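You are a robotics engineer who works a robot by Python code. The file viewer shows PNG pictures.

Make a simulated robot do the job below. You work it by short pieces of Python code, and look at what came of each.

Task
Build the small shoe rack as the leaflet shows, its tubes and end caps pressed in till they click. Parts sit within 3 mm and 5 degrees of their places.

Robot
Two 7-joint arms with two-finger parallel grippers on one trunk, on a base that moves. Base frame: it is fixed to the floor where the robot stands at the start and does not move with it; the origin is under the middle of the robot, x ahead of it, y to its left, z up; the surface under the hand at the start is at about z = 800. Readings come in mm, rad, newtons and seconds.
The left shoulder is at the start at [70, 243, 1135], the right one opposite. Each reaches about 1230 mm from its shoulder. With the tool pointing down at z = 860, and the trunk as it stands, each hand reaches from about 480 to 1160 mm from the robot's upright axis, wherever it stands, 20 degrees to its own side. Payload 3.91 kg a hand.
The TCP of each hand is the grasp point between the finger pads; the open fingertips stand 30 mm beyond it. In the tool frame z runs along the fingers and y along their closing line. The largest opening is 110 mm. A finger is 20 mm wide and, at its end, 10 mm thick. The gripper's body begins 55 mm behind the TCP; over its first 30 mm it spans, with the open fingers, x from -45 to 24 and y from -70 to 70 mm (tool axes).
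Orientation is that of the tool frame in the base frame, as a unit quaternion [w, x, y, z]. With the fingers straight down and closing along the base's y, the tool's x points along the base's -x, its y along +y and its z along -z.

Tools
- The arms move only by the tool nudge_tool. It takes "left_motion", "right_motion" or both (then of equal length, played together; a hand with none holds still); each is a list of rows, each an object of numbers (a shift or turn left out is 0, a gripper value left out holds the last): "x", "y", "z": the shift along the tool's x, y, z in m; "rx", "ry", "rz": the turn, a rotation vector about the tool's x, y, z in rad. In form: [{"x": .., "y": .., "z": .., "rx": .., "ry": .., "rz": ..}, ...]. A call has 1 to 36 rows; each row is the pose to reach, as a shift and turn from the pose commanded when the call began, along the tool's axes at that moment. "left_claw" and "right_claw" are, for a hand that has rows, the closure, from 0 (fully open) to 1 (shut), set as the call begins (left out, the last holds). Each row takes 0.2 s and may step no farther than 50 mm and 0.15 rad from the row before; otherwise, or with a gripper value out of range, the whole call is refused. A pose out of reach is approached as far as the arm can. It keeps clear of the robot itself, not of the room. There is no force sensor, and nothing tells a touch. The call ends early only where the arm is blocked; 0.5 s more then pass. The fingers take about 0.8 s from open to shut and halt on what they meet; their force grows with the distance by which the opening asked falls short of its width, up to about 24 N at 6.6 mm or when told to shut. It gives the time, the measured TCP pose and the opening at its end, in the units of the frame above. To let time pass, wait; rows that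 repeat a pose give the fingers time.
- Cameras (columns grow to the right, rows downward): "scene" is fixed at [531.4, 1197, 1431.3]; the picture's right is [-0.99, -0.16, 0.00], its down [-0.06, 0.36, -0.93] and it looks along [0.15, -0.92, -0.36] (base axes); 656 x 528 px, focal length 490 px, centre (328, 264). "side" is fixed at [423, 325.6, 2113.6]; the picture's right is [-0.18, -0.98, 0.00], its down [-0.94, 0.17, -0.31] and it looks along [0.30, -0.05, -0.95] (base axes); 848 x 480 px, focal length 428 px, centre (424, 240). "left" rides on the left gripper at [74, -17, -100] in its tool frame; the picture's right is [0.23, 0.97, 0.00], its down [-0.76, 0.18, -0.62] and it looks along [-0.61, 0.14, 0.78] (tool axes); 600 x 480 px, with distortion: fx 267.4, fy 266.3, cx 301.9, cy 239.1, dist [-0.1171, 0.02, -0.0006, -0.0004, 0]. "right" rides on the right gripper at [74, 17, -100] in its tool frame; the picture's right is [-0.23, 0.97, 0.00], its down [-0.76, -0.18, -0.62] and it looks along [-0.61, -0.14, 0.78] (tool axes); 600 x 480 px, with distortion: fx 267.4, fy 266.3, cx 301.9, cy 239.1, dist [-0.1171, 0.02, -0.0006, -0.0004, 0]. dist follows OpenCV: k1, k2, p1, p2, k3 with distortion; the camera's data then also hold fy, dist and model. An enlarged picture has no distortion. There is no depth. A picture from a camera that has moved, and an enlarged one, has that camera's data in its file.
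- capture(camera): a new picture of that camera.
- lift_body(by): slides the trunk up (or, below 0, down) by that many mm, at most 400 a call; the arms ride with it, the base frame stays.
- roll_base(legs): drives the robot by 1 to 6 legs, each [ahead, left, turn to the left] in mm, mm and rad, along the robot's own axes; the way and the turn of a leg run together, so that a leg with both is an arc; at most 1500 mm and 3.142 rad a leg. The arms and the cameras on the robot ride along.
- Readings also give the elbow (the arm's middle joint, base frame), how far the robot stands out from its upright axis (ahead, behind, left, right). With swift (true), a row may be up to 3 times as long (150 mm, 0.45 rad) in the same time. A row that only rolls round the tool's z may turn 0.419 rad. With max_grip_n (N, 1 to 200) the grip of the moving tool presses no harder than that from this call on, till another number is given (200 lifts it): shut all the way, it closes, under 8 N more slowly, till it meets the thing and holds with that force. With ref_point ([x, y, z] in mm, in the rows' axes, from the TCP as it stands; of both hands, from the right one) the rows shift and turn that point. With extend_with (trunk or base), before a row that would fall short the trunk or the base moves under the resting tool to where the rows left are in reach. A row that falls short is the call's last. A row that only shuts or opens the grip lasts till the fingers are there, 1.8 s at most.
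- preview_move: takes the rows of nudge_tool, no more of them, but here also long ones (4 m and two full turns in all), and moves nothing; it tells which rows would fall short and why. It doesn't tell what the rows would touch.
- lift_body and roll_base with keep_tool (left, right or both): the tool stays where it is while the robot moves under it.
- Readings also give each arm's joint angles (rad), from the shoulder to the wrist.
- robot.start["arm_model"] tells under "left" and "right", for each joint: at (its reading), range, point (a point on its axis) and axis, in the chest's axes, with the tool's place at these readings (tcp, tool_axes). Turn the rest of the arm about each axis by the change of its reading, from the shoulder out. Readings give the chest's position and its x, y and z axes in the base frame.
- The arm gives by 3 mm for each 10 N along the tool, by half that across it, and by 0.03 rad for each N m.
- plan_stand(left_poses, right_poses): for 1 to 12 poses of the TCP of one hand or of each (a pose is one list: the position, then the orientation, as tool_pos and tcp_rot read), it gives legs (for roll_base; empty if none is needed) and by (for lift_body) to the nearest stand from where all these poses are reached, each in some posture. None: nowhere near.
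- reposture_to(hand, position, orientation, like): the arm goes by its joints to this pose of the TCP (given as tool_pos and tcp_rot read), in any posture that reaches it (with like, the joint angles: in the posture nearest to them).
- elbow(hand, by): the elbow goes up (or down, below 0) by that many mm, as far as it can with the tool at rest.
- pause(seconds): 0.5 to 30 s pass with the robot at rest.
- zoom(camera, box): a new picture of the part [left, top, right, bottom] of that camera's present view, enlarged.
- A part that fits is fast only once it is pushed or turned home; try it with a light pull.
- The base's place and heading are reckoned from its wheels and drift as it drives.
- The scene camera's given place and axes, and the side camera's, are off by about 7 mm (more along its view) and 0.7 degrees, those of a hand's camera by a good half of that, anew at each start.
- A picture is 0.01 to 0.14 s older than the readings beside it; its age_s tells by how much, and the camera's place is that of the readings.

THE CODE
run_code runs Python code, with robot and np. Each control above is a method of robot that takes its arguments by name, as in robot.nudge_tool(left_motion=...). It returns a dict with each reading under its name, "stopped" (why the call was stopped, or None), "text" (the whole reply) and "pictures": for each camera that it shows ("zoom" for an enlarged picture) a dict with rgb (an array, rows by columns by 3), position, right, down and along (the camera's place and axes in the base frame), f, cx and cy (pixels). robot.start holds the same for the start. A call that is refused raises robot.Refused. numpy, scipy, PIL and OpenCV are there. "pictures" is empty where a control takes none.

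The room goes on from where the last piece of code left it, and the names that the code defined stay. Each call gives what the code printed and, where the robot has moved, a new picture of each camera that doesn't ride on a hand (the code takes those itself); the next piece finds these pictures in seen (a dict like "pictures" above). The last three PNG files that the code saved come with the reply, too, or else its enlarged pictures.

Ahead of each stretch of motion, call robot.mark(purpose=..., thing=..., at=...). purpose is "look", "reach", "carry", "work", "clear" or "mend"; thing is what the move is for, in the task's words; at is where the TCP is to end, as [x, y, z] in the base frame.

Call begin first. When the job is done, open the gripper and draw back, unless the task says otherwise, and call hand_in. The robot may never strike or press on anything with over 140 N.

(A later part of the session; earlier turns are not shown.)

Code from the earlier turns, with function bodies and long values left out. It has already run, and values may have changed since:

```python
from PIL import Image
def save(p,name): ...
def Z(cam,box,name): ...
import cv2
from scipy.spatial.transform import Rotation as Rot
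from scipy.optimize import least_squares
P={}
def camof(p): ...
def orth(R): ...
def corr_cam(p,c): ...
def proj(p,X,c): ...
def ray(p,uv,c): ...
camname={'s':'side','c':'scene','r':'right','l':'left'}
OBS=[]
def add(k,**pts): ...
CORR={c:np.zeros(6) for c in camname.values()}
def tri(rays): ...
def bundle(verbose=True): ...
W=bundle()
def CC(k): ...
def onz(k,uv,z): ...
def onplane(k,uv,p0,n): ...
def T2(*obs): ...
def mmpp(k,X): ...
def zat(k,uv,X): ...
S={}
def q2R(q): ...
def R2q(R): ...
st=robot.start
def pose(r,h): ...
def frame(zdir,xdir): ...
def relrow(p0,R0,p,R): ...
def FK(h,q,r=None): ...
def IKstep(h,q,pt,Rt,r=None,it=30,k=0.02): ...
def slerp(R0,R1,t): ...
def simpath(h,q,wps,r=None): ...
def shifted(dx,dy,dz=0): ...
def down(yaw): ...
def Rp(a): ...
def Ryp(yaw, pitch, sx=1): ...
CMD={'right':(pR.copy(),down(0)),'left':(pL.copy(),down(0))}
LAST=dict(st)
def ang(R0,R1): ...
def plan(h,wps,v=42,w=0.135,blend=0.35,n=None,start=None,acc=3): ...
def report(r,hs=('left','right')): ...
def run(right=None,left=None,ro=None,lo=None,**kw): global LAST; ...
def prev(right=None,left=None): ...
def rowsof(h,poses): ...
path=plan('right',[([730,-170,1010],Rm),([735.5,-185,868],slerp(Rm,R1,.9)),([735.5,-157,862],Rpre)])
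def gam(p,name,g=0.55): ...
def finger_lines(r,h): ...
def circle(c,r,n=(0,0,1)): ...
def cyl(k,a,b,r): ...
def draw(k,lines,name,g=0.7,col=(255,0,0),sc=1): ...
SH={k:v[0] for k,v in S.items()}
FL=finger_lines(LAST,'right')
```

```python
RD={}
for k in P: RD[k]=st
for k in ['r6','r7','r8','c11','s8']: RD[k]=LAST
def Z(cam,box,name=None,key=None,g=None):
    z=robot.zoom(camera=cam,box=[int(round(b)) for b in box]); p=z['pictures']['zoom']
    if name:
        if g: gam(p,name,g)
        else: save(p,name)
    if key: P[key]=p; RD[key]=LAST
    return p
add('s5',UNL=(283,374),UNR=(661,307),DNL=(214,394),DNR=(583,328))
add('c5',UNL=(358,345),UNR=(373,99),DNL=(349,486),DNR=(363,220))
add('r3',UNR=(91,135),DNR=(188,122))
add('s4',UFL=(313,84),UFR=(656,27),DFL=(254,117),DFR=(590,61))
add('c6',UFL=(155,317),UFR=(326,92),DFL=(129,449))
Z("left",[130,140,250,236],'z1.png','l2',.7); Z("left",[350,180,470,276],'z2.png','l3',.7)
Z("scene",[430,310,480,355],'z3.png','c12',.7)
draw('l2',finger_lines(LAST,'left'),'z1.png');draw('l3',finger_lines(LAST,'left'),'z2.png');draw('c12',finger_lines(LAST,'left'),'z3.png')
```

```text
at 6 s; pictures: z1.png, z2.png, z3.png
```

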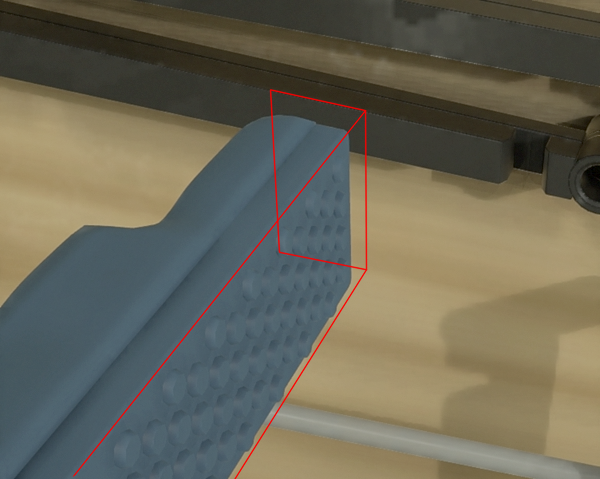

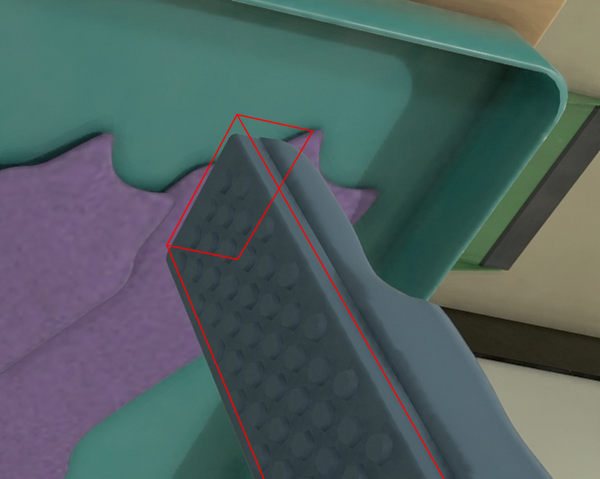

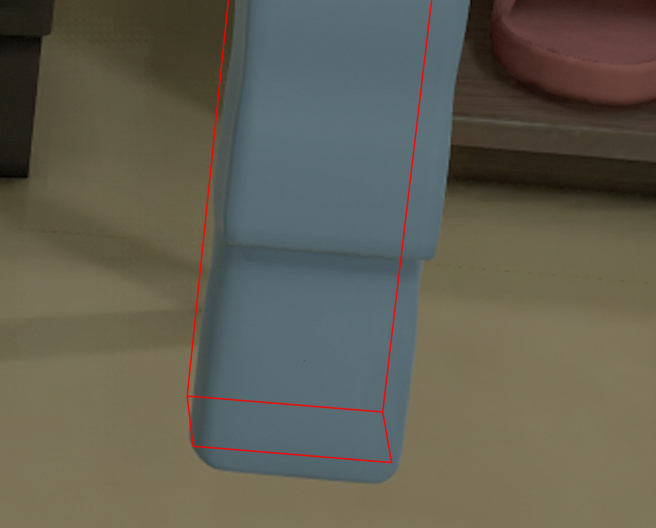

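```python
# tool-fixed observations: (key, hand, sx, sy, kind, uv, sigma_px)
TOBS=[('l2','left',1,-1,'pad',(349,131),3),('l2','left',-1,-1,'pad',(351,280),3),('l3','left',1,1,'pad',(236,134),3),('l3','left',-1,1,'pad',(168,254),3),
('r4','right',1,1,'pad',(46,105),2),('r4','right',-1,1,'pad',(45,203),2),('r5','right',1,-1,'pad',(468,70),2),('r5','right',-1,-1,'pad',(508,152),2),
('r8','right',1,1,'pad',(348,89),2),('r8','right',1,-1,'pad',(188,125),2),('r8','right',-1,-1,'pad',(218,222),2),
('c12','left',0,1,'outer',(298,476),6),('c11','right',0,-1,'pad',(289,347),2),('s8','right',0,1,'pad',(307,328),1.5)]
LOBS=[('r7','UNR','UFR',(135,0)),('r7','UNR','UFR',(246,479)),('r7','UNR','UFR',(218,0)),('r8','UNR','UFR',(245,0)),('r8','UNR','UFR',(343,418)),('r8','UNR','UFR',(314,0)),('r7','DNR','DFR',(408,0)),('r7','DNR','DFR',(437,479))]
LEVEL=[['BNL','BNR','BFL','BFR'],['T1','T2','T3','T4'],['AL','AR','BL','BR'],['C1','C2','C3','C4'],['UNL','UNR','UFL','UFR'],['DNL','DNR','DFL','DFR']]
PAR=np.array([9,.8,29.3,6.])
W.update(SH)
def bundle():
    global PAR
    names=sorted({n for _,n,_ in OBS}); cams=list(CORR); ix={n:i for i,n in enumerate(names)}
    X0=[W[n] if n in W else tri([ray(P[k],uv,CORR[camname[k[0]]]) for k,n2,uv in OBS if n2==n]) for n in names]
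    lab=[]
    def res(x):
        C={c:x[6*i:6*i+6] for i,c in enumerate(cams)}; par=x[24:28]; X=x[28:].reshape(-1,3)
        r=[];lab.clear()
        for k,n,uv in OBS:
            c=C[camname[k[0]]]; pos,R=corr_cam(P[k],c); mp=((X[ix[n]]-pos)@R[2])/P[k]['f']
            sg=np.hypot(1.0*mp,0.25 if k[0] in 'sc' else 0.45)*(2 if n[0] in 'UD' else 1)
            r+=list((proj(P[k],X[ix[n]],c)-uv)*mp/sg); lab.extend([(k,n)]*2)
        for k,h,sx,sy,kind,uv,sg in TOBS:
            p,R=pose(RD[k],h);o=RD[k][h+'_opening']/2
            v=[sx*par[0],sy*(o+par[1]),par[2]] if kind=='pad' else [0,sy*(o+9.3),29.3]
            r+=list((proj(P[k],p+R@np.array(v),C[camname[k[0]]])-uv)/sg); lab.extend([(k,kind,sx,sy)]*2)
        for k,a,b,uv in LOBS:
            o,v=ray(P[k],uv,C[camname[k[0]]]);n=np.cross(v,X[ix[b]]-X[ix[a]]);n/=np.linalg.norm(n)
            r.append((abs((X[ix[a]]-o)@n)-par[3])/.5); lab.append((k,a,uv))
        for g in LEVEL:
            z=np.array([X[ix[n]][2] for n in g if n in ix]); r+=list((z-z.mean())/.15); lab.extend([tuple(g)]*len(z))
        r+=list((par-[9,.8,29.3,6])/[.7,.7,.5,.4]); lab.extend(['par']*4)
        for c in cams:
            s=1 if c in('side','scene') else 0.55
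            r+=list(C[c][:3]/(np.radians(0.7)*s/1.5))+list(C[c][3:]/(np.array([4,4,7])*s)); lab.extend([c]*6)
        return np.array(r)
    s=least_squares(res,np.concatenate([CORR[c] for c in cams]+[PAR]+X0),x_scale='jac',loss='soft_l1',f_scale=2)
    X=s.x[28:].reshape(-1,3); PAR=s.x[24:28]
    for i,c in enumerate(cams): CORR[c]=s.x[6*i:6*i+6]; print(c,np.degrees(CORR[c][:3]),CORR[c][3:])
    print('par',PAR,'rms',np.sqrt(np.mean(s.fun**2)))
    for l,f in zip(lab,s.fun):
        if abs(f)>2: print('  ',l,round(f,1))
    W.update(dict(zip(names,X)))
bundle()
for n in W: print(n,W[n])
```

```text
side [-0.2  -0.07 -0.01] [ 2.01  1.95 -2.48]
scene [ 0.9  -0.15  0.51] [-0.17 -1.54 -2.6 ]
right [-0.39 -0.22 -0.13] [-2.53  4.38 -1.92]
left [0.2  0.06 0.18] [ 0.73 -2.3   2.47]
par [ 9.72  0.63 29.07  6.28] rms 0.7458203621629115
   ('l1', 'BNR') 2.7
   ('r5', 'pad', -1, -1) -2.2
   ('r8', 'pad', 1, 1) -4.4
   ('r8', 'pad', 1, 1) 3.0
AL [581.98 550.38 848.42]
AR [580.49 309.69 848.42]
BFL [872.6  579.21 878.77]
BFR [862.98 168.91 878.75]
BL [537.62 589.9  848.43]
BNL [632.04 584.84 878.78]
BNR [622.02 174.8  878.79]
BR [547.47 348.64 848.39]
C1 [587.25 263.35 835.63]
C2 [587.23 209.   835.63]
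C3 [539.42 263.85 835.66]
C4 [539.44 209.1  835.63]
T1 [932.95 513.58 978.61]
T2 [932.75 433.48 978.58]
T3 [932.65 353.6  978.58]
T4 [932.71 273.42 978.58]
UNL [522.83  90.41 858.7 ]
UNR [522.39 -98.21 858.69]
UFL [953.06  89.44 858.69]
UFR [953.13 -99.53 858.68]
DNL [522.49 120.21 825.93]
DNR [522.54 -67.72 825.93]
DFL [953.57 119.09 825.92]
DFR [952.58 -69.73 825.92]
at 6 s; pictures: none, as the robot has not moved
```

```python
def off(h):
    p,R=pose(LAST,h); return p-CMD[h][0], R@CMD[h][1].T
def M(h,p,R):
    "commanded pose that should give the measured pose p,R (free air)"
    d,dR=off(h); return (np.array(p,float)-d, dR.T@R)
def hold(h,n=1): return [CMD[h]]*n
yawU=np.arctan2(*( (W['UFR']+W['UFL']-W['UNR']-W['UNL'])[[1,0]] )); print(np.degrees(yawU))
gU=(W['UNR']+W['UFR'])/2
Rg=Ryp(np.pi/2+yawU,0)
robot.mark(purpose="reach",thing="first shelf",at=list(gU))
path=plan('right',[M('right',gU+[0,-42,0],Rg),M('right',gU,Rg)],v=16)
r=run(right=path)
Z("right",[220,100,420,300],'z1.png','r9',.55)
```

```text
-0.15288060201950388
right tcp [ 739.  -100.2  859. ] meas-cmd [-2.06 -1.13  2.02] rot(deg) [-0.16 -0.23 -0.11] open 25.6 
   q [ 1.19  0.91 -1.58  1.77  0.01  0.7  -0.4 ] elbow [404.9, -643.1, 998.8]
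t 8.0 stopped None chest [7.8, 1.8, 1133.6]
at 8 s; pictures: scene, side, z1.png
```

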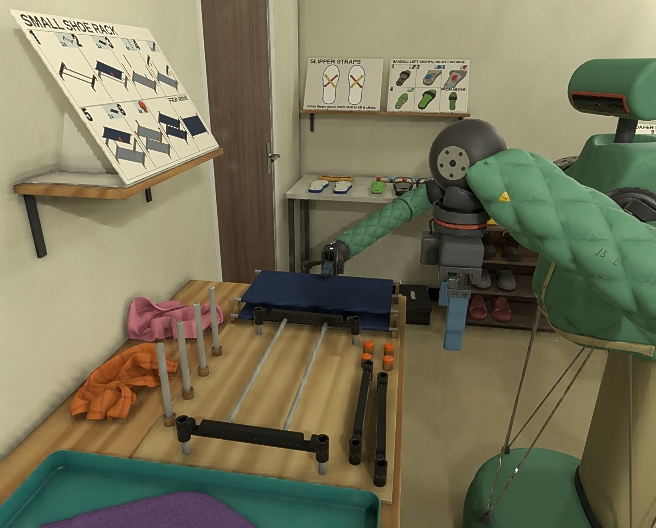

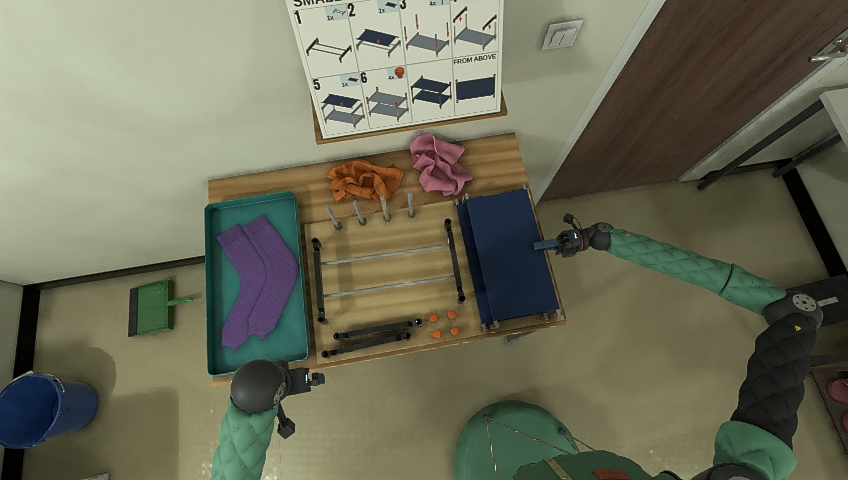

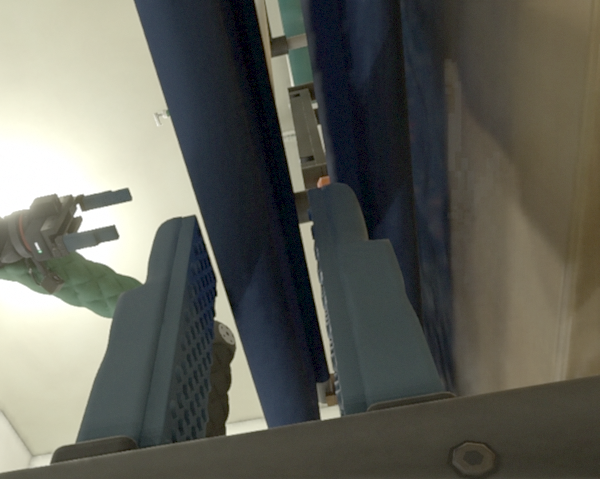

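```python
robot.mark(purpose="reach",thing="first shelf",at=list(gU))
r=run(right=hold('right',2),ro=0)
GR0=pose(LAST,'right')
Z("right",[220,100,420,300],'z1.png','r10',.5)
robot.mark(purpose="carry",thing="first shelf",at=list(gU+[0,0,35]))
p,R=CMD['right']
r=run(right=plan('right',[(p+[0,0,35],R)],v=12))
Z("scene",[220,225,410,345],'z2.png','c13',.7)
Z("right",[220,100,420,300],'z3.png','r11',.5)
```

```text
right tcp [739.1 -99.9 861. ] meas-cmd [-1.96 -0.83  4.02] rot(deg) [ 0.16 -0.07 -0.11] open 12.0 
   q [ 1.19  0.91 -1.57  1.77  0.01  0.7  -0.41] elbow [405.1, -647.9, 998.2]
t 8.7 stopped None chest [7.4, 1.9, 1133.6]
right tcp [738.  -98.3 894.8] meas-cmd [-3.06  0.77  2.82] rot(deg) [-0.16  0.1  -0.11] open 12.0 
   q [ 1.23  0.93 -1.57  1.8   0.    0.69 -0.35] elbow [403.6, -651.2, 1014.2]
t 10.1 stopped None chest [7.9, 1.7, 1133.5]
at 10 s; pictures: scene, side, z1.png, z2.png, z3.png
```

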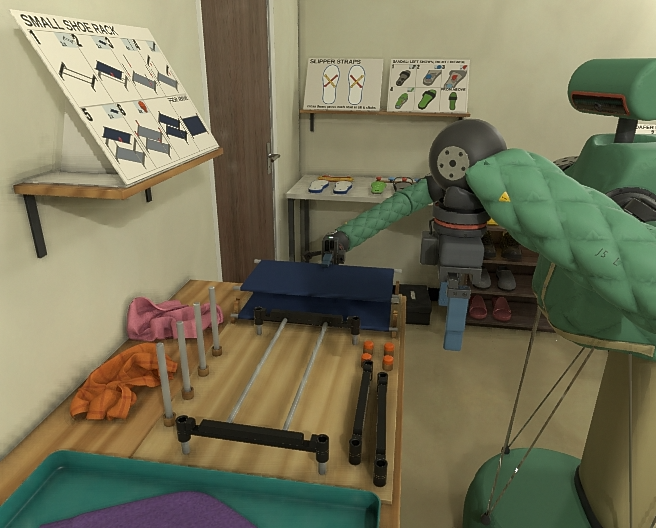

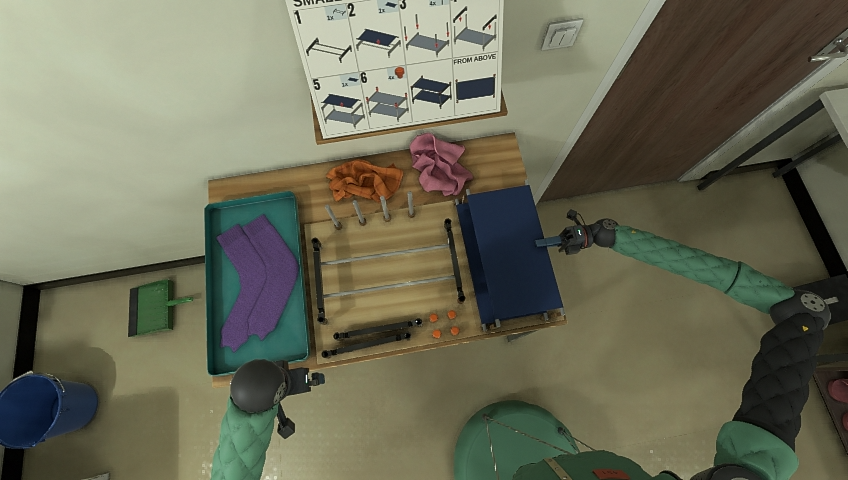

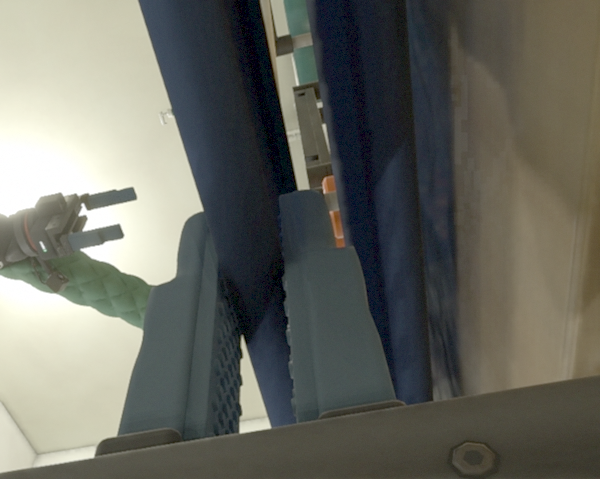

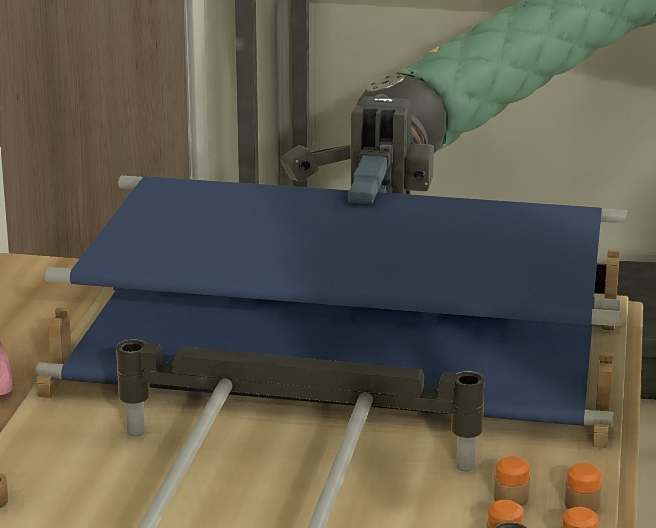

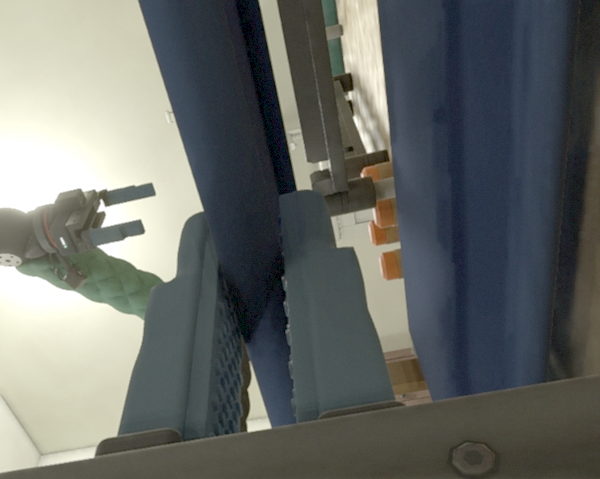

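```python
def rackframe():
    c=(W['BNL']+W['BNR']+W['BFL']+W['BFR'])/4
    u=W['BFL']+W['BFR']-W['BNL']-W['BNR']; v=W['BFL']+W['BNL']-W['BFR']-W['BNR']
    a=(np.arctan2(u[1],u[0])*240+ (np.arctan2(v[1],v[0])-np.pi/2)*410)/650
    return c,a,np.array([np.cos(a),np.sin(a),0]),np.array([-np.sin(a),np.cos(a),0])
RC,RA,U,V=rackframe(); print(RC,np.degrees(RA))
ez=np.array([0,0,1.])
def cur(r=None):
    r=dict(r or LAST); r['chest position']=np.array(r['chest position'])+[9,4,-4]; return r
def simposes(h,poses,q=None,every=4,f=None):
    q=LAST[h+'_joint angles'] if q is None else q; rr=cur()
    for i,(p_,R_) in enumerate(poses):
        q,e,el=IKstep(h,q,p_,R_,rr,it=10)
        if i%every==0 or i==len(poses)-1: print(i,p_.round(),q,round(e,1),el.round(),f(p_,R_) if f else '')
    return q
def shelfpts(p,R):
    g=[[x,0,z] for x in np.linspace(-215,215,23) for z in np.linspace(0,189,11)]
    return p+np.array(g)@R.T
def clear_shelf(p,R):
    X=shelfpts(p,R); d=1e9
    for t in ['T1','T2','T3','T4']:
        D=X-W[t]; d=min(d,np.sqrt(D[:,0]**2+D[:,1]**2+np.maximum(D[:,2],0)**2).min()-12)
    return round(d),round(X[:,2].min()-6)
farseat=RC+94*U-8*ez
def tilted(phi,h=0): 
    R=Ryp(RA,phi); return farseat+h*ez-R[:,2]*189,R
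for pm,zm in [(0.2,1000),(0.35,1040),(0.45,1060)]:
    path=plan('right',[([715,-60,zm-30],Ryp(1.3,pm*.7)),([650,130,zm],Ryp(.55,pm)),tilted(.26,60),tilted(.26,22)])
    print(pm,zm,len(path)); q=simposes('right',path,f=clear_shelf)
    simposes('right',plan('right',[tilted(.26,0),(RC-94*U-8*ez+12*ez,Rp(.6)),(RC-140*U+40*ez,Rp(.6))],start=path[-1]),q)
```

```text
[747.41 376.94 878.77] -1.3703038092373165
0.2 1000 17
0 [737. -93. 903.] [ 1.24  0.93 -1.58  1.84 -0.01  0.61 -0.32] 0.0 [ 411. -654. 1016.] (174, 893)
4 [696.  -5. 979.] [ 1.45  0.89 -1.69  2.18 -0.04 -0.22 -0.11] 0.0 [ 444. -639. 1079.] (158, 942)
8 [657. 133. 996.] [ 1.39  0.49 -1.61  2.26  0.01 -1.21 -0.08] 0.0 [ 564. -464. 1039.] (111, 951)
12 [656. 293. 987.] [ 1.33  0.03 -1.57  1.95 -0.   -1.75 -0.04] 0.0 [ 604. -222.  999.] (74, 935)
16 [659. 379. 941.] [ 1.25 -0.18 -1.59  1.67 -0.05 -1.88  0.01] 0.0 [ 577. -106.  966.] (76, 887)
0 [659. 379. 930.] [ 1.24 -0.18 -1.6   1.66 -0.07 -1.87  0.01] 0.0 [ 574. -107.  957.] 
4 [635. 380. 898.] [ 1.14 -0.18 -1.47  1.68  0.16 -1.88 -0.05] 0.0 [ 557. -106.  913.] 
6 [607. 380. 919.] [ 1.16 -0.2  -1.47  1.73  0.18 -1.94 -0.03] 0.0 [559. -98. 924.] 
0.35 1040 18
0 [738. -95. 904.] [ 1.25  0.93 -1.58  1.84 -0.02  0.63 -0.31] 0.0 [ 413. -654. 1019.] (174, 893)
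4 [ 704.  -29. 1015.] [ 1.8   0.89 -1.98  2.15 -0.15 -0.05  0.16] 0.0 [ 440. -640. 1197.] (172, 959)
8 [ 662.  102. 1033.] [ 1.9   0.51 -1.99  2.28  0.22 -0.96  0.24] 0.0 [ 545. -476. 1275.] (128, 965)
12 [ 655.  258. 1009.] [ 1.78  0.06 -1.87  2.04  0.39 -1.57  0.35] 0.0 [ 611. -241. 1232.] (81, 945)
16 [659. 379. 955.] [ 1.66 -0.25 -1.88  1.68  0.42 -1.81  0.42] 0.0 [ 593.  -76. 1164.] (76, 900)
17 [659. 379. 941.] [ 1.64 -0.25 -1.89  1.67  0.41 -1.81  0.43] 0.0 [ 594.  -75. 1154.] (76, 887)
0 [659. 379. 930.] [ 1.62 -0.25 -1.9   1.66  0.39 -1.8   0.43] 0.0 [ 594.  -74. 1145.] 
4 [635. 380. 898.] [ 1.53 -0.2  -1.78  1.68  0.6  -1.72  0.34] 0.0 [ 600.  -96. 1101.] 
6 [607. 380. 919.] [ 1.56 -0.22 -1.76  1.73  0.63 -1.77  0.37] 0.0 [ 599.  -89. 1117.] 
0.45 1060 18
0 [739. -95. 905.] [ 1.26  0.93 -1.59  1.84 -0.02  0.63 -0.3 ] 0.0 [ 413. -654. 1021.] (174, 893)
4 [ 707.  -37. 1031.] [ 1.94  0.87 -2.09  2.13 -0.22  0.02  0.3 ] 0.0 [ 435. -633. 1246.] (179, 963)
8 [ 663.   96. 1052.] [ 2.17  0.42 -2.19  2.28  0.29 -0.81  0.43] 0.0 [ 508. -437. 1397.] (136, 968)
12 [ 654.  255. 1019.] [ 2.01 -0.01 -2.02  2.04  0.57 -1.42  0.54] 0.0 [ 573. -206. 1348.] (84, 945)
16 [659. 379. 955.] [ 1.83 -0.31 -2.    1.68  0.62 -1.71  0.59] 0.0 [ 570.  -45. 1245.] (76, 901)
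17 [659. 379. 941.] [ 1.8  -0.31 -2.01  1.67  0.59 -1.72  0.59] 0.0 [ 573.  -45. 1231.] (76, 887)
0 [659. 379. 930.] [ 1.78 -0.31 -2.01  1.66  0.57 -1.72  0.59] 0.0 [ 576.  -45. 1218.] 
4 [635. 380. 898.] [ 1.66 -0.24 -1.88  1.68  0.73 -1.64  0.46] 0.0 [ 595.  -80. 1166.] 
6 [607. 380. 919.] [ 1.68 -0.25 -1.85  1.73  0.75 -1.69  0.47] 0.0 [ 592.  -75. 1177.]
at 10 s; pictures: none, as the robot has not moved
```

```python
pm,zm=.33,1035
path=plan('right',[([715,-60,zm-30],Ryp(1.3,pm*.7)),([650,130,zm],Ryp(.55,pm)),tilted(.26,62),tilted(.26,26)],v=34,w=.11)
print(len(path)); prev(right=path)
robot.mark(purpose="carry",thing="first shelf",at=list(path[-1][0]))
r=run(right=path)
Z("scene",[160,370,350,490],'z1.png','c14',.7)
Z("side",[295,225,485,335],'z2.png','s9',.7)
```

```text
21
every row is in reach
right tcp [657.8 378.3 946. ] meas-cmd [-0.99 -0.76  0.64] rot(deg) [-0.02  0.39  0.33] open 11.9 
   q [ 1.65 -0.23 -1.88  1.69  0.4  -1.81  0.42] elbow [587.6, -82.9, 1160.7]
t 14.8 stopped None chest [8.3, 8.0, 1133.5]
at 15 s; pictures: scene, side, z1.png, z2.png
```

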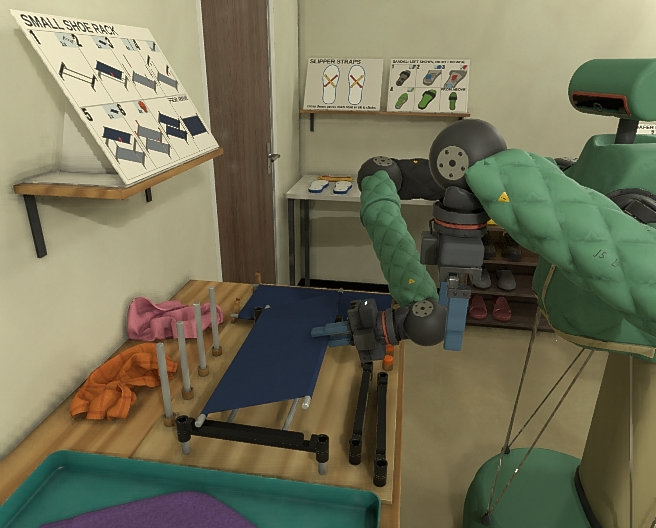

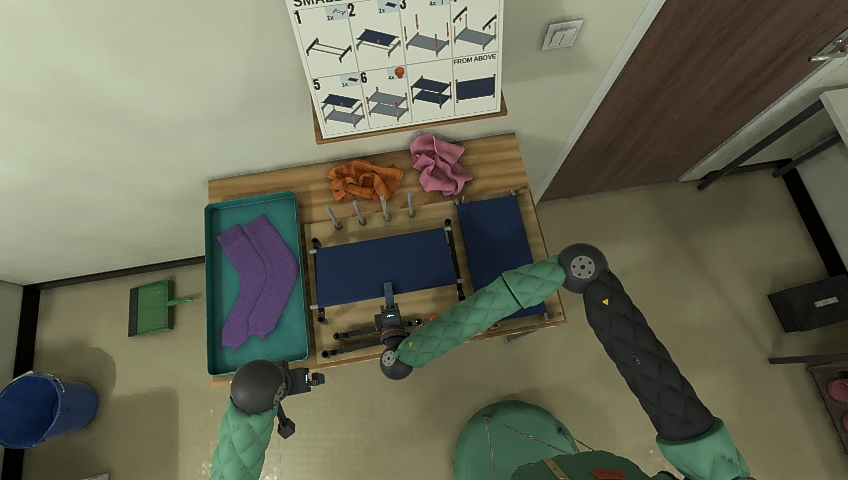

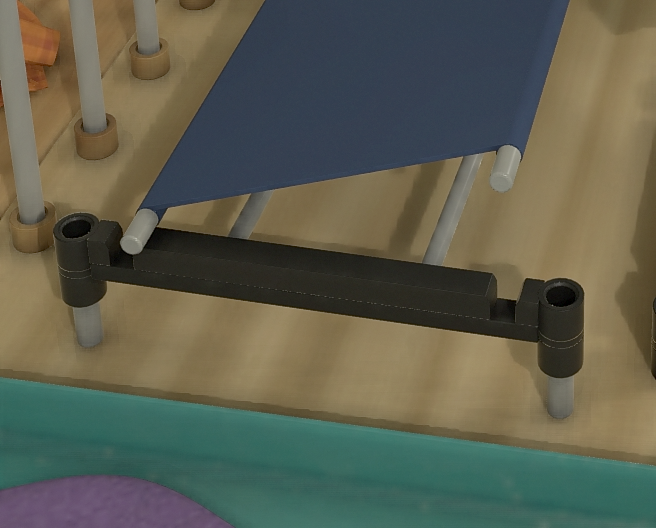

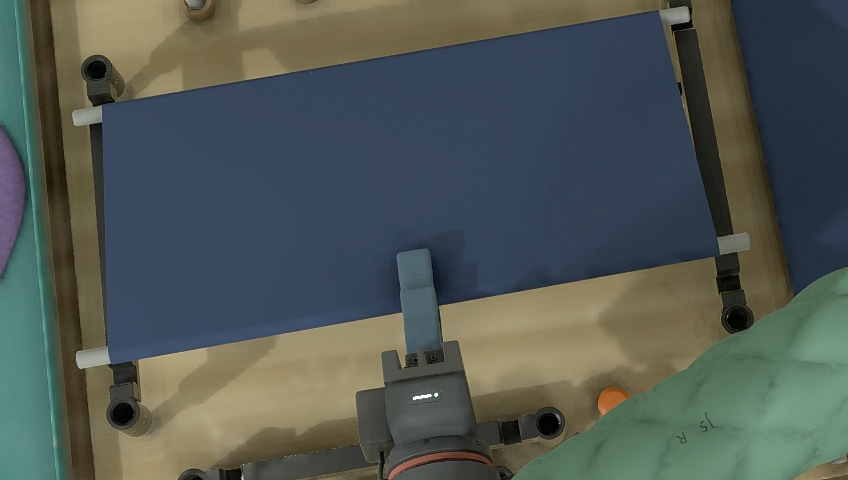

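```python
def shelf_ends(p,R):
    return {'NL':p+R@[-215,0,0],'NR':p+R@[215,0,0],'FL':p+R@[-215,0,188],'FR':p+R@[215,0,188]}
def box_at(cam,X,half,aspect=None):
    k={'side':'s0','scene':'c0'}.get(cam)
    if k is None: p=robot.capture(camera=cam)['pictures'][cam]
    else: p=P[k]
    uv=proj(p,np.array(X,float),CORR[cam]); H,Wd=p['rgb'].shape[:2]; a=H/Wd
    return [max(0,uv[0]-half),max(0,uv[1]-half*a),min(Wd,uv[0]+half),min(H,uv[1]+half*a)]
def ZA(cam,X,half,key,name=None,g=.7): return Z(cam,box_at(cam,X,half),name,key,g)
def mosaic(items,name,g=.7,size=400,lines=None):
    "items: (key, X) -> crops centred on X with pixel ticks; prints offsets"
    tiles=[]
    for k,X in items:
        if lines is not None:
            draw(k,lines(k) if callable(lines) else lines,'tmp.jpg',g); im=np.array(Image.open('tmp.jpg'))
        else: im=(255*(P[k]['rgb']/255.)**g).astype(np.uint8)
        uv=proj(P[k],np.array(X,float),CC(k)); h=size//4
        M_=np.array([[2,0,size/2-2*round(uv[0])],[0,2,size/2-2*round(uv[1])]],float)
        t=cv2.warpAffine(im,M_,(size,size),flags=cv2.INTER_CUBIC)
        cv2.putText(t,k,(4,14),0,.5,(255,255,0),1); tiles.append(t)
    while len(tiles)%3 and len(tiles)>3: tiles.append(tiles[0]*0)
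    rows=[np.hstack(tiles[i:i+3]) for i in range(0,len(tiles),3)]
    Image.fromarray(np.vstack(rows)).save(name)
def mosaic(items,name,lines=None,g=.7,size=400,sc=2):
    tiles=[]
    for k,X in items:
        im=(255*(P[k]['rgb']/255.)**g).astype(np.uint8)
        uv=proj(P[k],np.array(X,float),CC(k)); t0=np.array([size/2-sc*uv[0],size/2-sc*uv[1]])
        t=cv2.warpAffine(im,np.array([[sc,0,t0[0]],[0,sc,t0[1]]],float),(size,size),flags=cv2.INTER_CUBIC)
        if lines is not None:
            pos,R=corr_cam(P[k],CC(k))
            for l in (lines(k) if callable(lines) else lines):
                l=np.array(l,float); l=l[(l-pos)@R[2]>20]
                if len(l)<2: continue
                q=proj(P[k],l,CC(k))*sc+t0
                if np.abs(q).max()<1e5: cv2.polylines(t,[np.round(q*16).astype(np.int32)],False,(255,0,0),1,cv2.LINE_AA,4)
        cv2.putText(t,'%s %.2fmm/px'%(k,mmpp(k,np.array(X))/sc),(4,14),0,.45,(255,255,0),1); tiles.append(t)
        TILE[len(tiles)-1]=(k,t0,sc,size)
    while len(tiles)%3 and len(tiles)>3: tiles.append(tiles[0]*0)
    Image.fromarray(np.vstack([np.hstack(tiles[i:i+3]) for i in range(0,len(tiles),3)])).save(name)
TILE={}
def MP(u,v):
    "mosaic pixel -> (key, uv)"
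    size=TILE[0][3]; i=int(v//size)*3+int(u//size); k,t0,sc,_=TILE[i]
    return k,(np.array([u%size,v%size])-t0)/sc
E=shelf_ends(*pose(LAST,'right'))
for n in E: ZA('side',E[n],70,'s_'+n)
for n in ['NL','FL']: ZA('scene',E[n],54,'c_'+n)
L=lambda k: cyl(k,E['NL'],E['NR'],6)+cyl(k,E['FL'],E['FR'],6)
mosaic([('s_FL',E['FL']),('s_FR',E['FR']),('c_FL',E['FL']),('s_NL',E['NL']),('s_NR',E['NR']),('c_NL',E['NL'])],'z1.png',L)
```

```text
at 15 s; pictures: z1.png
```

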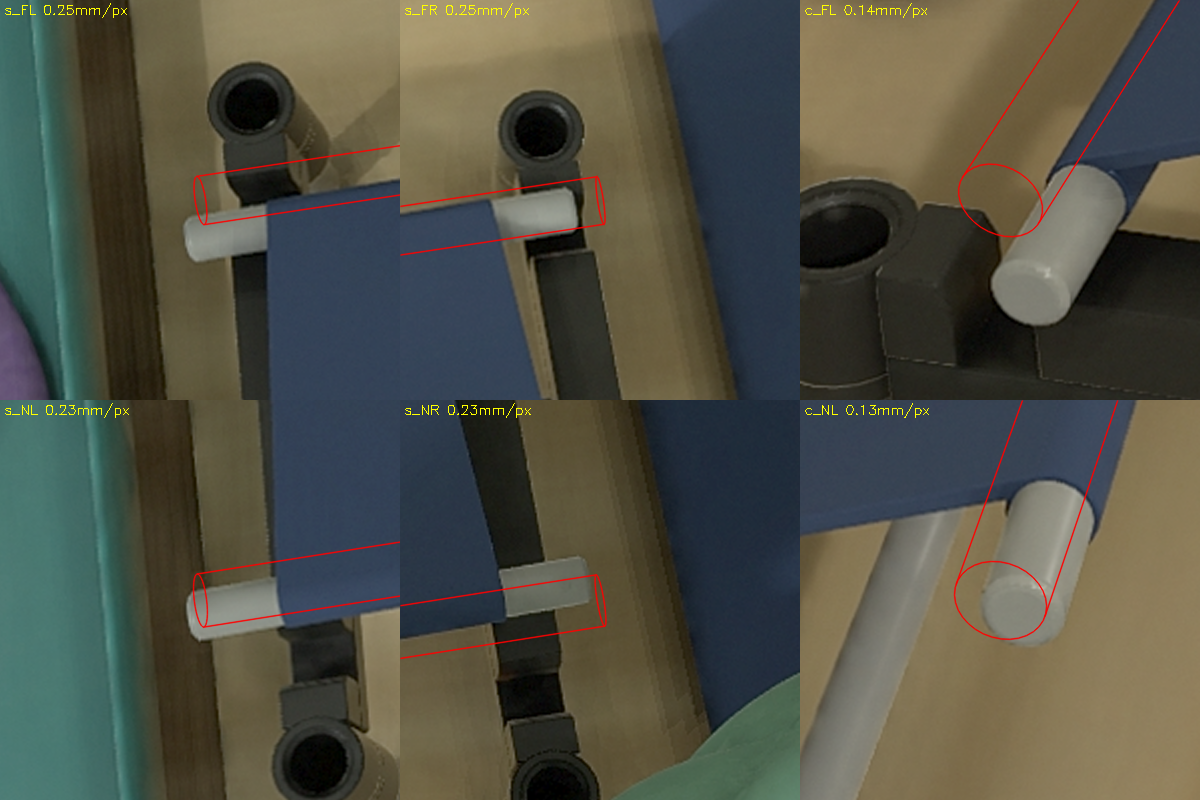

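```python
def fit_rigid(model,obs,p0,R0,prior=(20,.2),extra=None):
    "model: name->local xyz ; obs: (name,key,uv)"
    def res(x):
        R=Rot.from_rotvec(x[3:6]).as_matrix()@R0; p=p0+x[:3]; r=[]
        for n,k,uv in obs:
            X=p+R@np.array(model[n],float); r+=list((proj(P[k],X,CC(k))-uv)*mmpp(k,X)/.3)
        if extra: r+=list(extra(p,R))
        return np.r_[r,x[:3]/prior[0],x[3:6]/prior[1]]
    s=least_squares(res,np.zeros(6)); print('resid mm',(s.fun[:-6]*.3))
    return p0+s.x[:3],Rot.from_rotvec(s.x[3:6]).as_matrix()@R0
SM={'NL':[-214,0,0],'NR':[214,0,0],'FL':[-214,0,188],'FR':[214,0,188]}
ob=[(n,*MP(*uv)) for n,uv in [('FL',(190,239)),('FR',(573,209)),('FL',(1031,294)),('NL',(193,616)),('NR',(587,581)),('NL',(1021,613))]]
pT,RT=pose(LAST,'right')
ps,Rs=fit_rigid(SM,ob,pT,RT)
print('in tool',RT.T@(ps-pT),np.degrees(Rot.from_matrix(RT.T@Rs).as_rotvec()))
def rk(X): d=np.array(X)-RC; return np.array([d@U,d@V,d[2]])
for n in SM: print(n,rk(ps+Rs@np.array(SM[n],float)))
Z('right',[150,0,450,240],'z1.png','r12',.6)
draw('r12',cyl('r12',ps+Rs@SM['NL'],ps+Rs@SM['NR'],6)+cyl('r12',ps+Rs@SM['FL'],ps+Rs@SM['FR'],6),'z1.png',.6)
```

```text
resid mm [ 0.94 -0.09 -0.61 -0.04  0.67 -0.55  0.26 -0.22 -1.34  0.01  0.03 -0.01]
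in tool [-2.67 -0.96  0.57] [-3.19 -0.92 -0.58]
NL [-94.   215.82  66.85]
NR [ -83.66 -212.04   69.15]
FL [ 84.25 219.81   7.24]
FR [  94.59 -208.06    9.54]
at 15 s; pictures: z1.png
```

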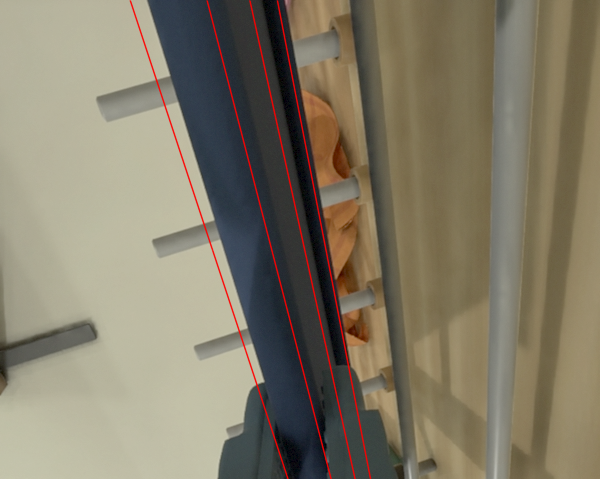

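```python
Z("right",[220,100,420,300],None,'r13')
a=np.hstack([P['r10']['rgb'],P['r11']['rgb'],P['r13']['rgb']]); Image.fromarray((255*(a/255.)**.5).astype(np.uint8)).save('z1.png')
SM={'NL':[-215,0,0],'NR':[215,0,0],'FL':[-215,0,188],'FR':[215,0,188]}
print(P['r12']['f'],P['r12']['cx'],P['r12']['cy'],P['r12']['position'],pT+RT@[74,17,-100])
Z("left",[0,100,330,364],'z2.png','l4',.7)
draw('l4',cyl('l4',ps+Rs@SM['NL'],ps+Rs@SM['NR'],6)+cyl('l4',ps+Rs@SM['FL'],ps+Rs@SM['FR'],6)+[circle(W[n],11) for n in ['BNL','BNR','AL','AR','BL','BR']],'z2.png',.7,sc=2)
```

```text
463.8 303.3 476.9 [554.  307.4 954.5] [555.53 306.14 956.  ]
at 15 s; pictures: z1.png, z2.png
```

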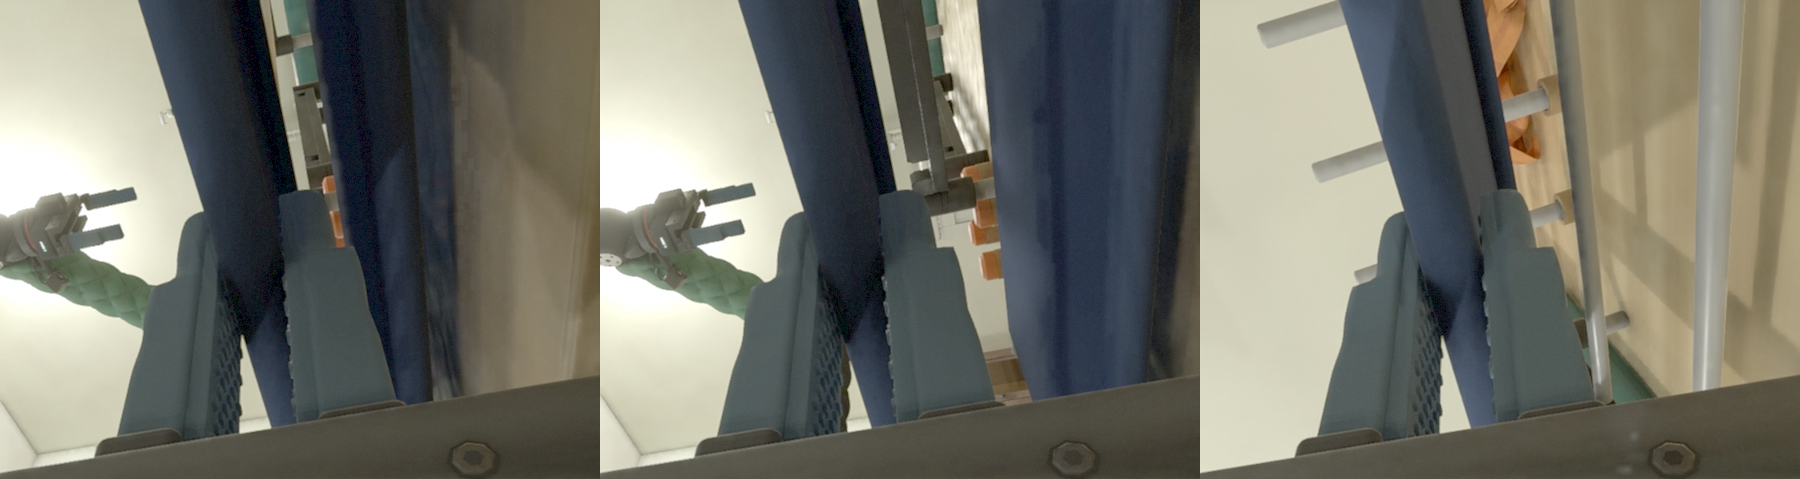

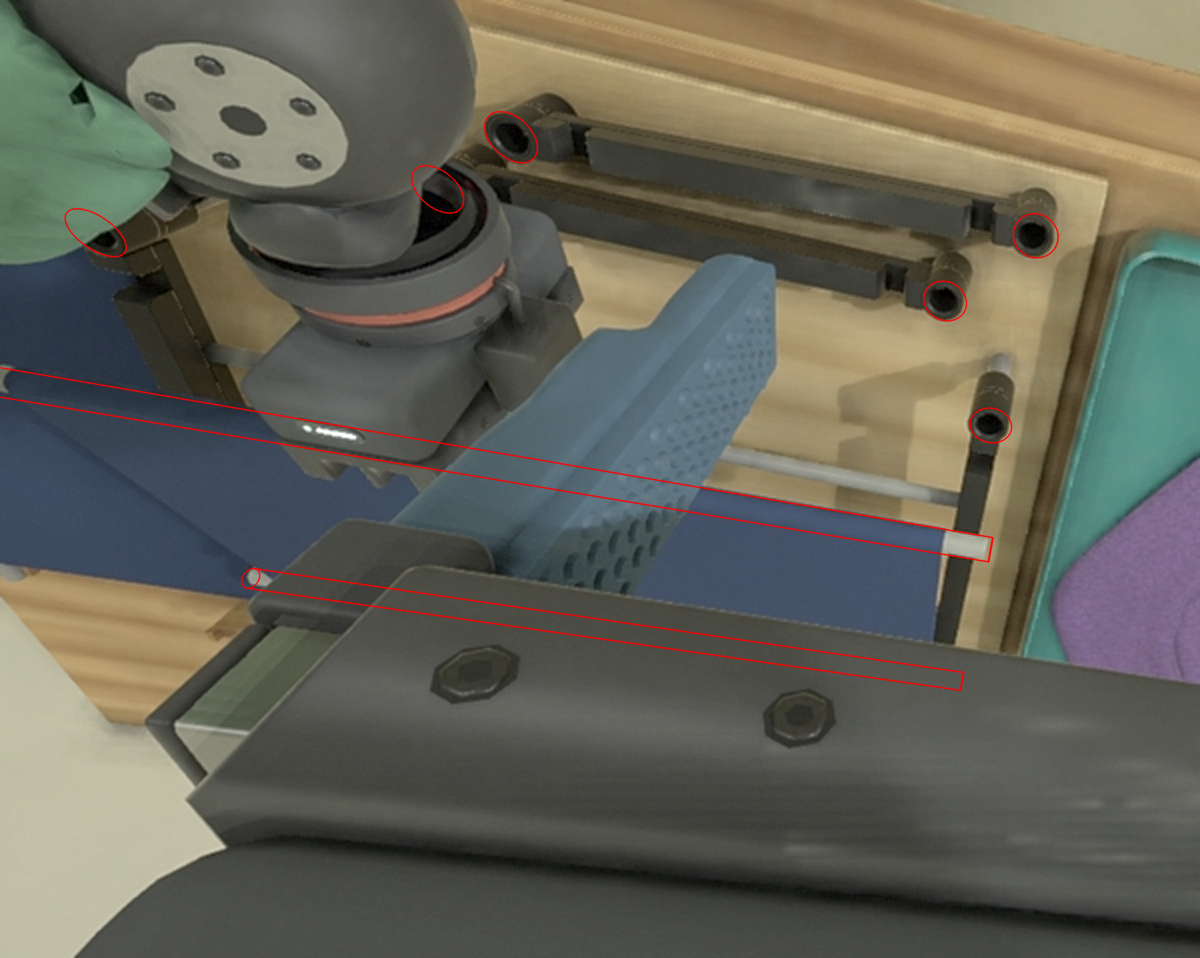

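```python
ps,Rs=fit_rigid(SM,ob,pT,RT)
def via(h,pn,Rn,pt,Rt,base=None):
    "commanded pose that takes a held thing from (pn,Rn) to (pt,Rt)"
    p,R=base or CMD[h]; dR=Rt@Rn.T
    return pt+dR@(p-pn),dR@R
def shelf_t(phi,h,seat=None):
    R=Ryp(RA,phi); s=farseat if seat is None else seat
    return s+h*ez-R[:,2]*188,R
w1=via('right',ps,Rs,*shelf_t(.28,15)); w2=via('right',ps,Rs,*shelf_t(.26,0.5))
path=plan('right',[w1,w2],v=5,w=.03,blend=.2); print(len(path))
robot.mark(purpose="carry",thing="first shelf",at=list(w2[0]))
r=run(right=path)
E=shelf_ends(*shelf_t(.26,0))
def look_shelf(E,name='z1.png'):
    for n in E: ZA('side',E[n],70,'s_'+n)
    for n in ['NL','FL']: ZA('scene',E[n],54,'c_'+n)
    L=lambda k: cyl(k,E['NL'],E['NR'],6)+cyl(k,E['FL'],E['FR'],6)
    mosaic([('s_FL',E['FL']),('s_FR',E['FR']),('c_FL',E['FL']),('s_NL',E['NL']),('s_NR',E['NR']),('c_NL',E['NL'])],name,L)
look_shelf(E)
```

```text
resid mm [-0.13 -0.05  0.06  0.14  0.21 -0.12  0.02 -0.13 -0.05 -0.17  0.03  0.16]
8
right tcp [658.1 377.  919.7] meas-cmd [-1.46 -0.9  -0.14] rot(deg) [-0.17  0.14  0.05] open 11.9 
   q [ 1.62 -0.26 -1.93  1.66  0.35 -1.85  0.47] elbow [586.1, -70.8, 1147.9]
t 16.7 stopped None chest [8.2, 8.2, 1133.1]
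at 17 s; pictures: scene, side, z1.png
```

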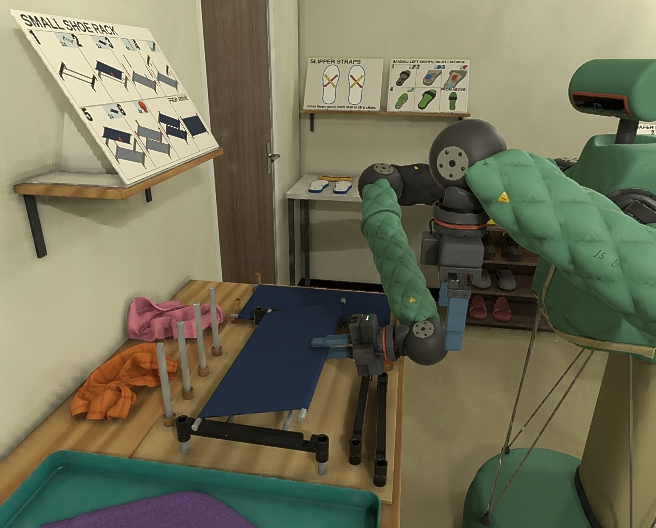

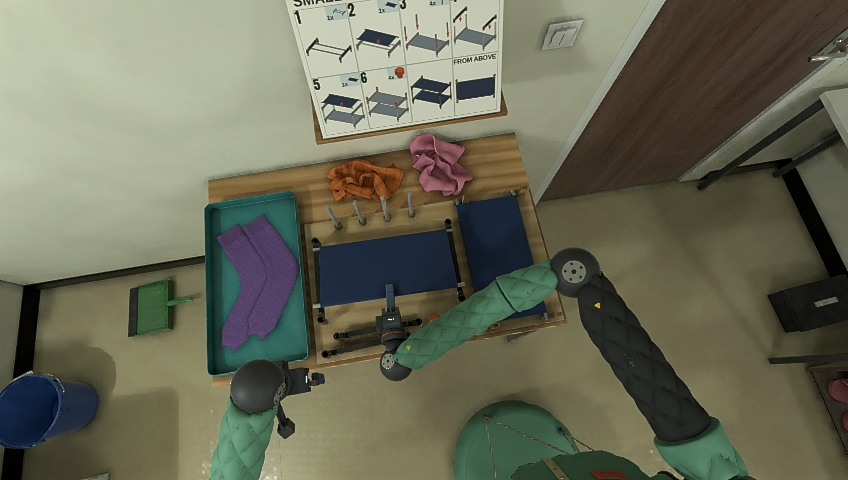

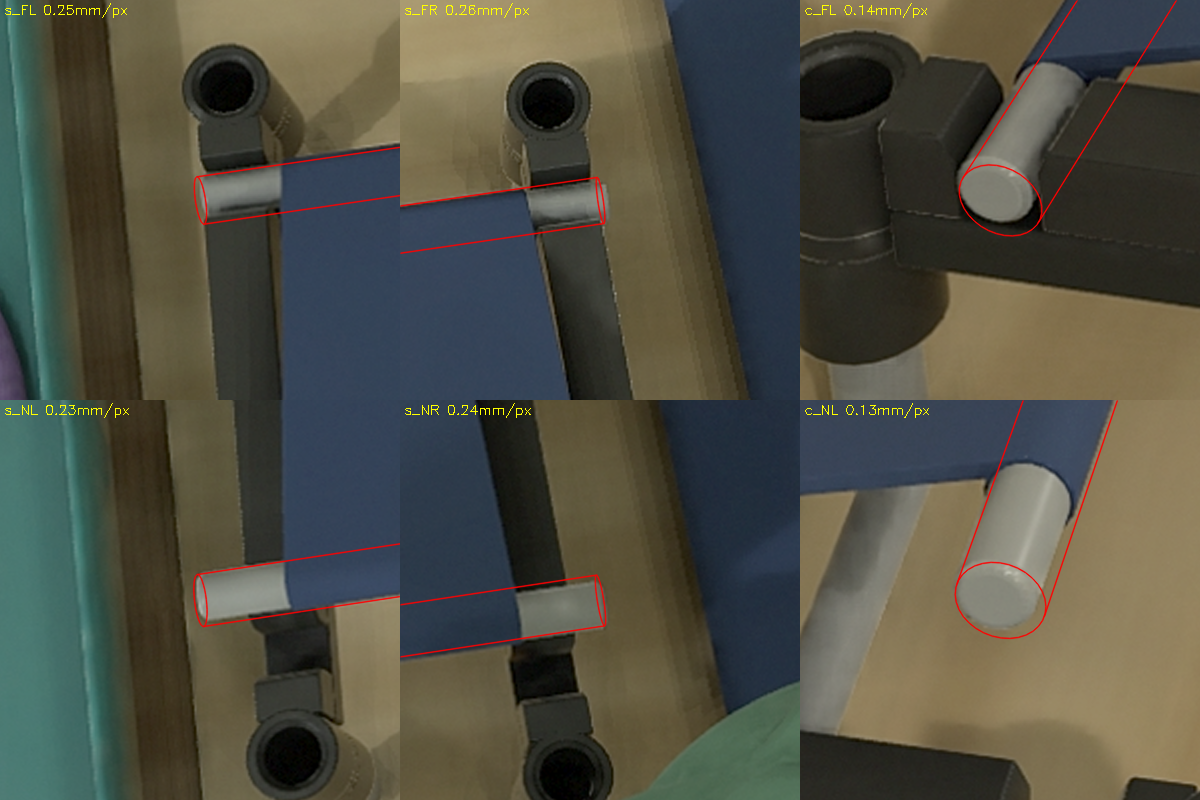

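```python
def cradle(phs,phh,o,seat=None):
    pn,_=shelf_t(phs,0,seat); R=Ryp(RA,phh); return M('right',pn-R[:,1]*(o/2-5.5),R)
o=38
ph0=np.arcsin(-pose(LAST,'right')[1][2,2]); print(np.degrees(ph0))
path=hold('right',1)+[cradle(np.radians(11-12.3*t),ph0+(np.radians(30)-ph0)*min(1,t*1.15),o) for t in [.05,.15,.28,.42,.56,.7,.82,.91,.97,1]]
for p_,R_ in path: print(p_,(p_+R_@[0,57,-55]))
prev(right=path)
robot.mark(purpose="carry",thing="first shelf",at=list(path[-1][0]))
r=run(right=path,ro=o)
look_shelf(shelf_ends(*shelf_t(0,0)))
```

```text
11.535368027868277
[659.56 377.9  919.84] [594.46 381.1  874.84]
[660.92 379.94 917.98] [594.94 381.71 874.18]
[660.72 379.94 913.88] [593.16 381.75 872.56]
[660.58 379.95 908.51] [591.11 381.79 870.5 ]
[660.58 379.95 902.67] [589.24 381.82 868.31]
[660.74 379.94 896.78] [587.71 381.85 866.17]
[661.06 379.94 890.85] [586.54 381.87 864.06]
[661.45 379.93 885.73] [585.81 381.87 862.28]
[661.64 379.92 881.97] [585.59 381.88 859.92]
[661.67 379.92 879.55] [585.61 381.88 857.5 ]
[661.69 379.92 878.34] [585.64 381.88 856.29]
every row is in reach
right tcp [660.1 378.9 876.6] meas-cmd [-1.59 -1.02 -1.74] rot(deg) [-0.01  0.05 -0.17] open 38.1 
   q [ 1.54 -0.21 -1.84  1.64  0.54 -1.7   0.4 ] elbow [590.5, -94.0, 1109.2]
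t 19.6 stopped None chest [8.3, 8.0, 1133.6]
at 20 s; pictures: scene, side, z1.png
```

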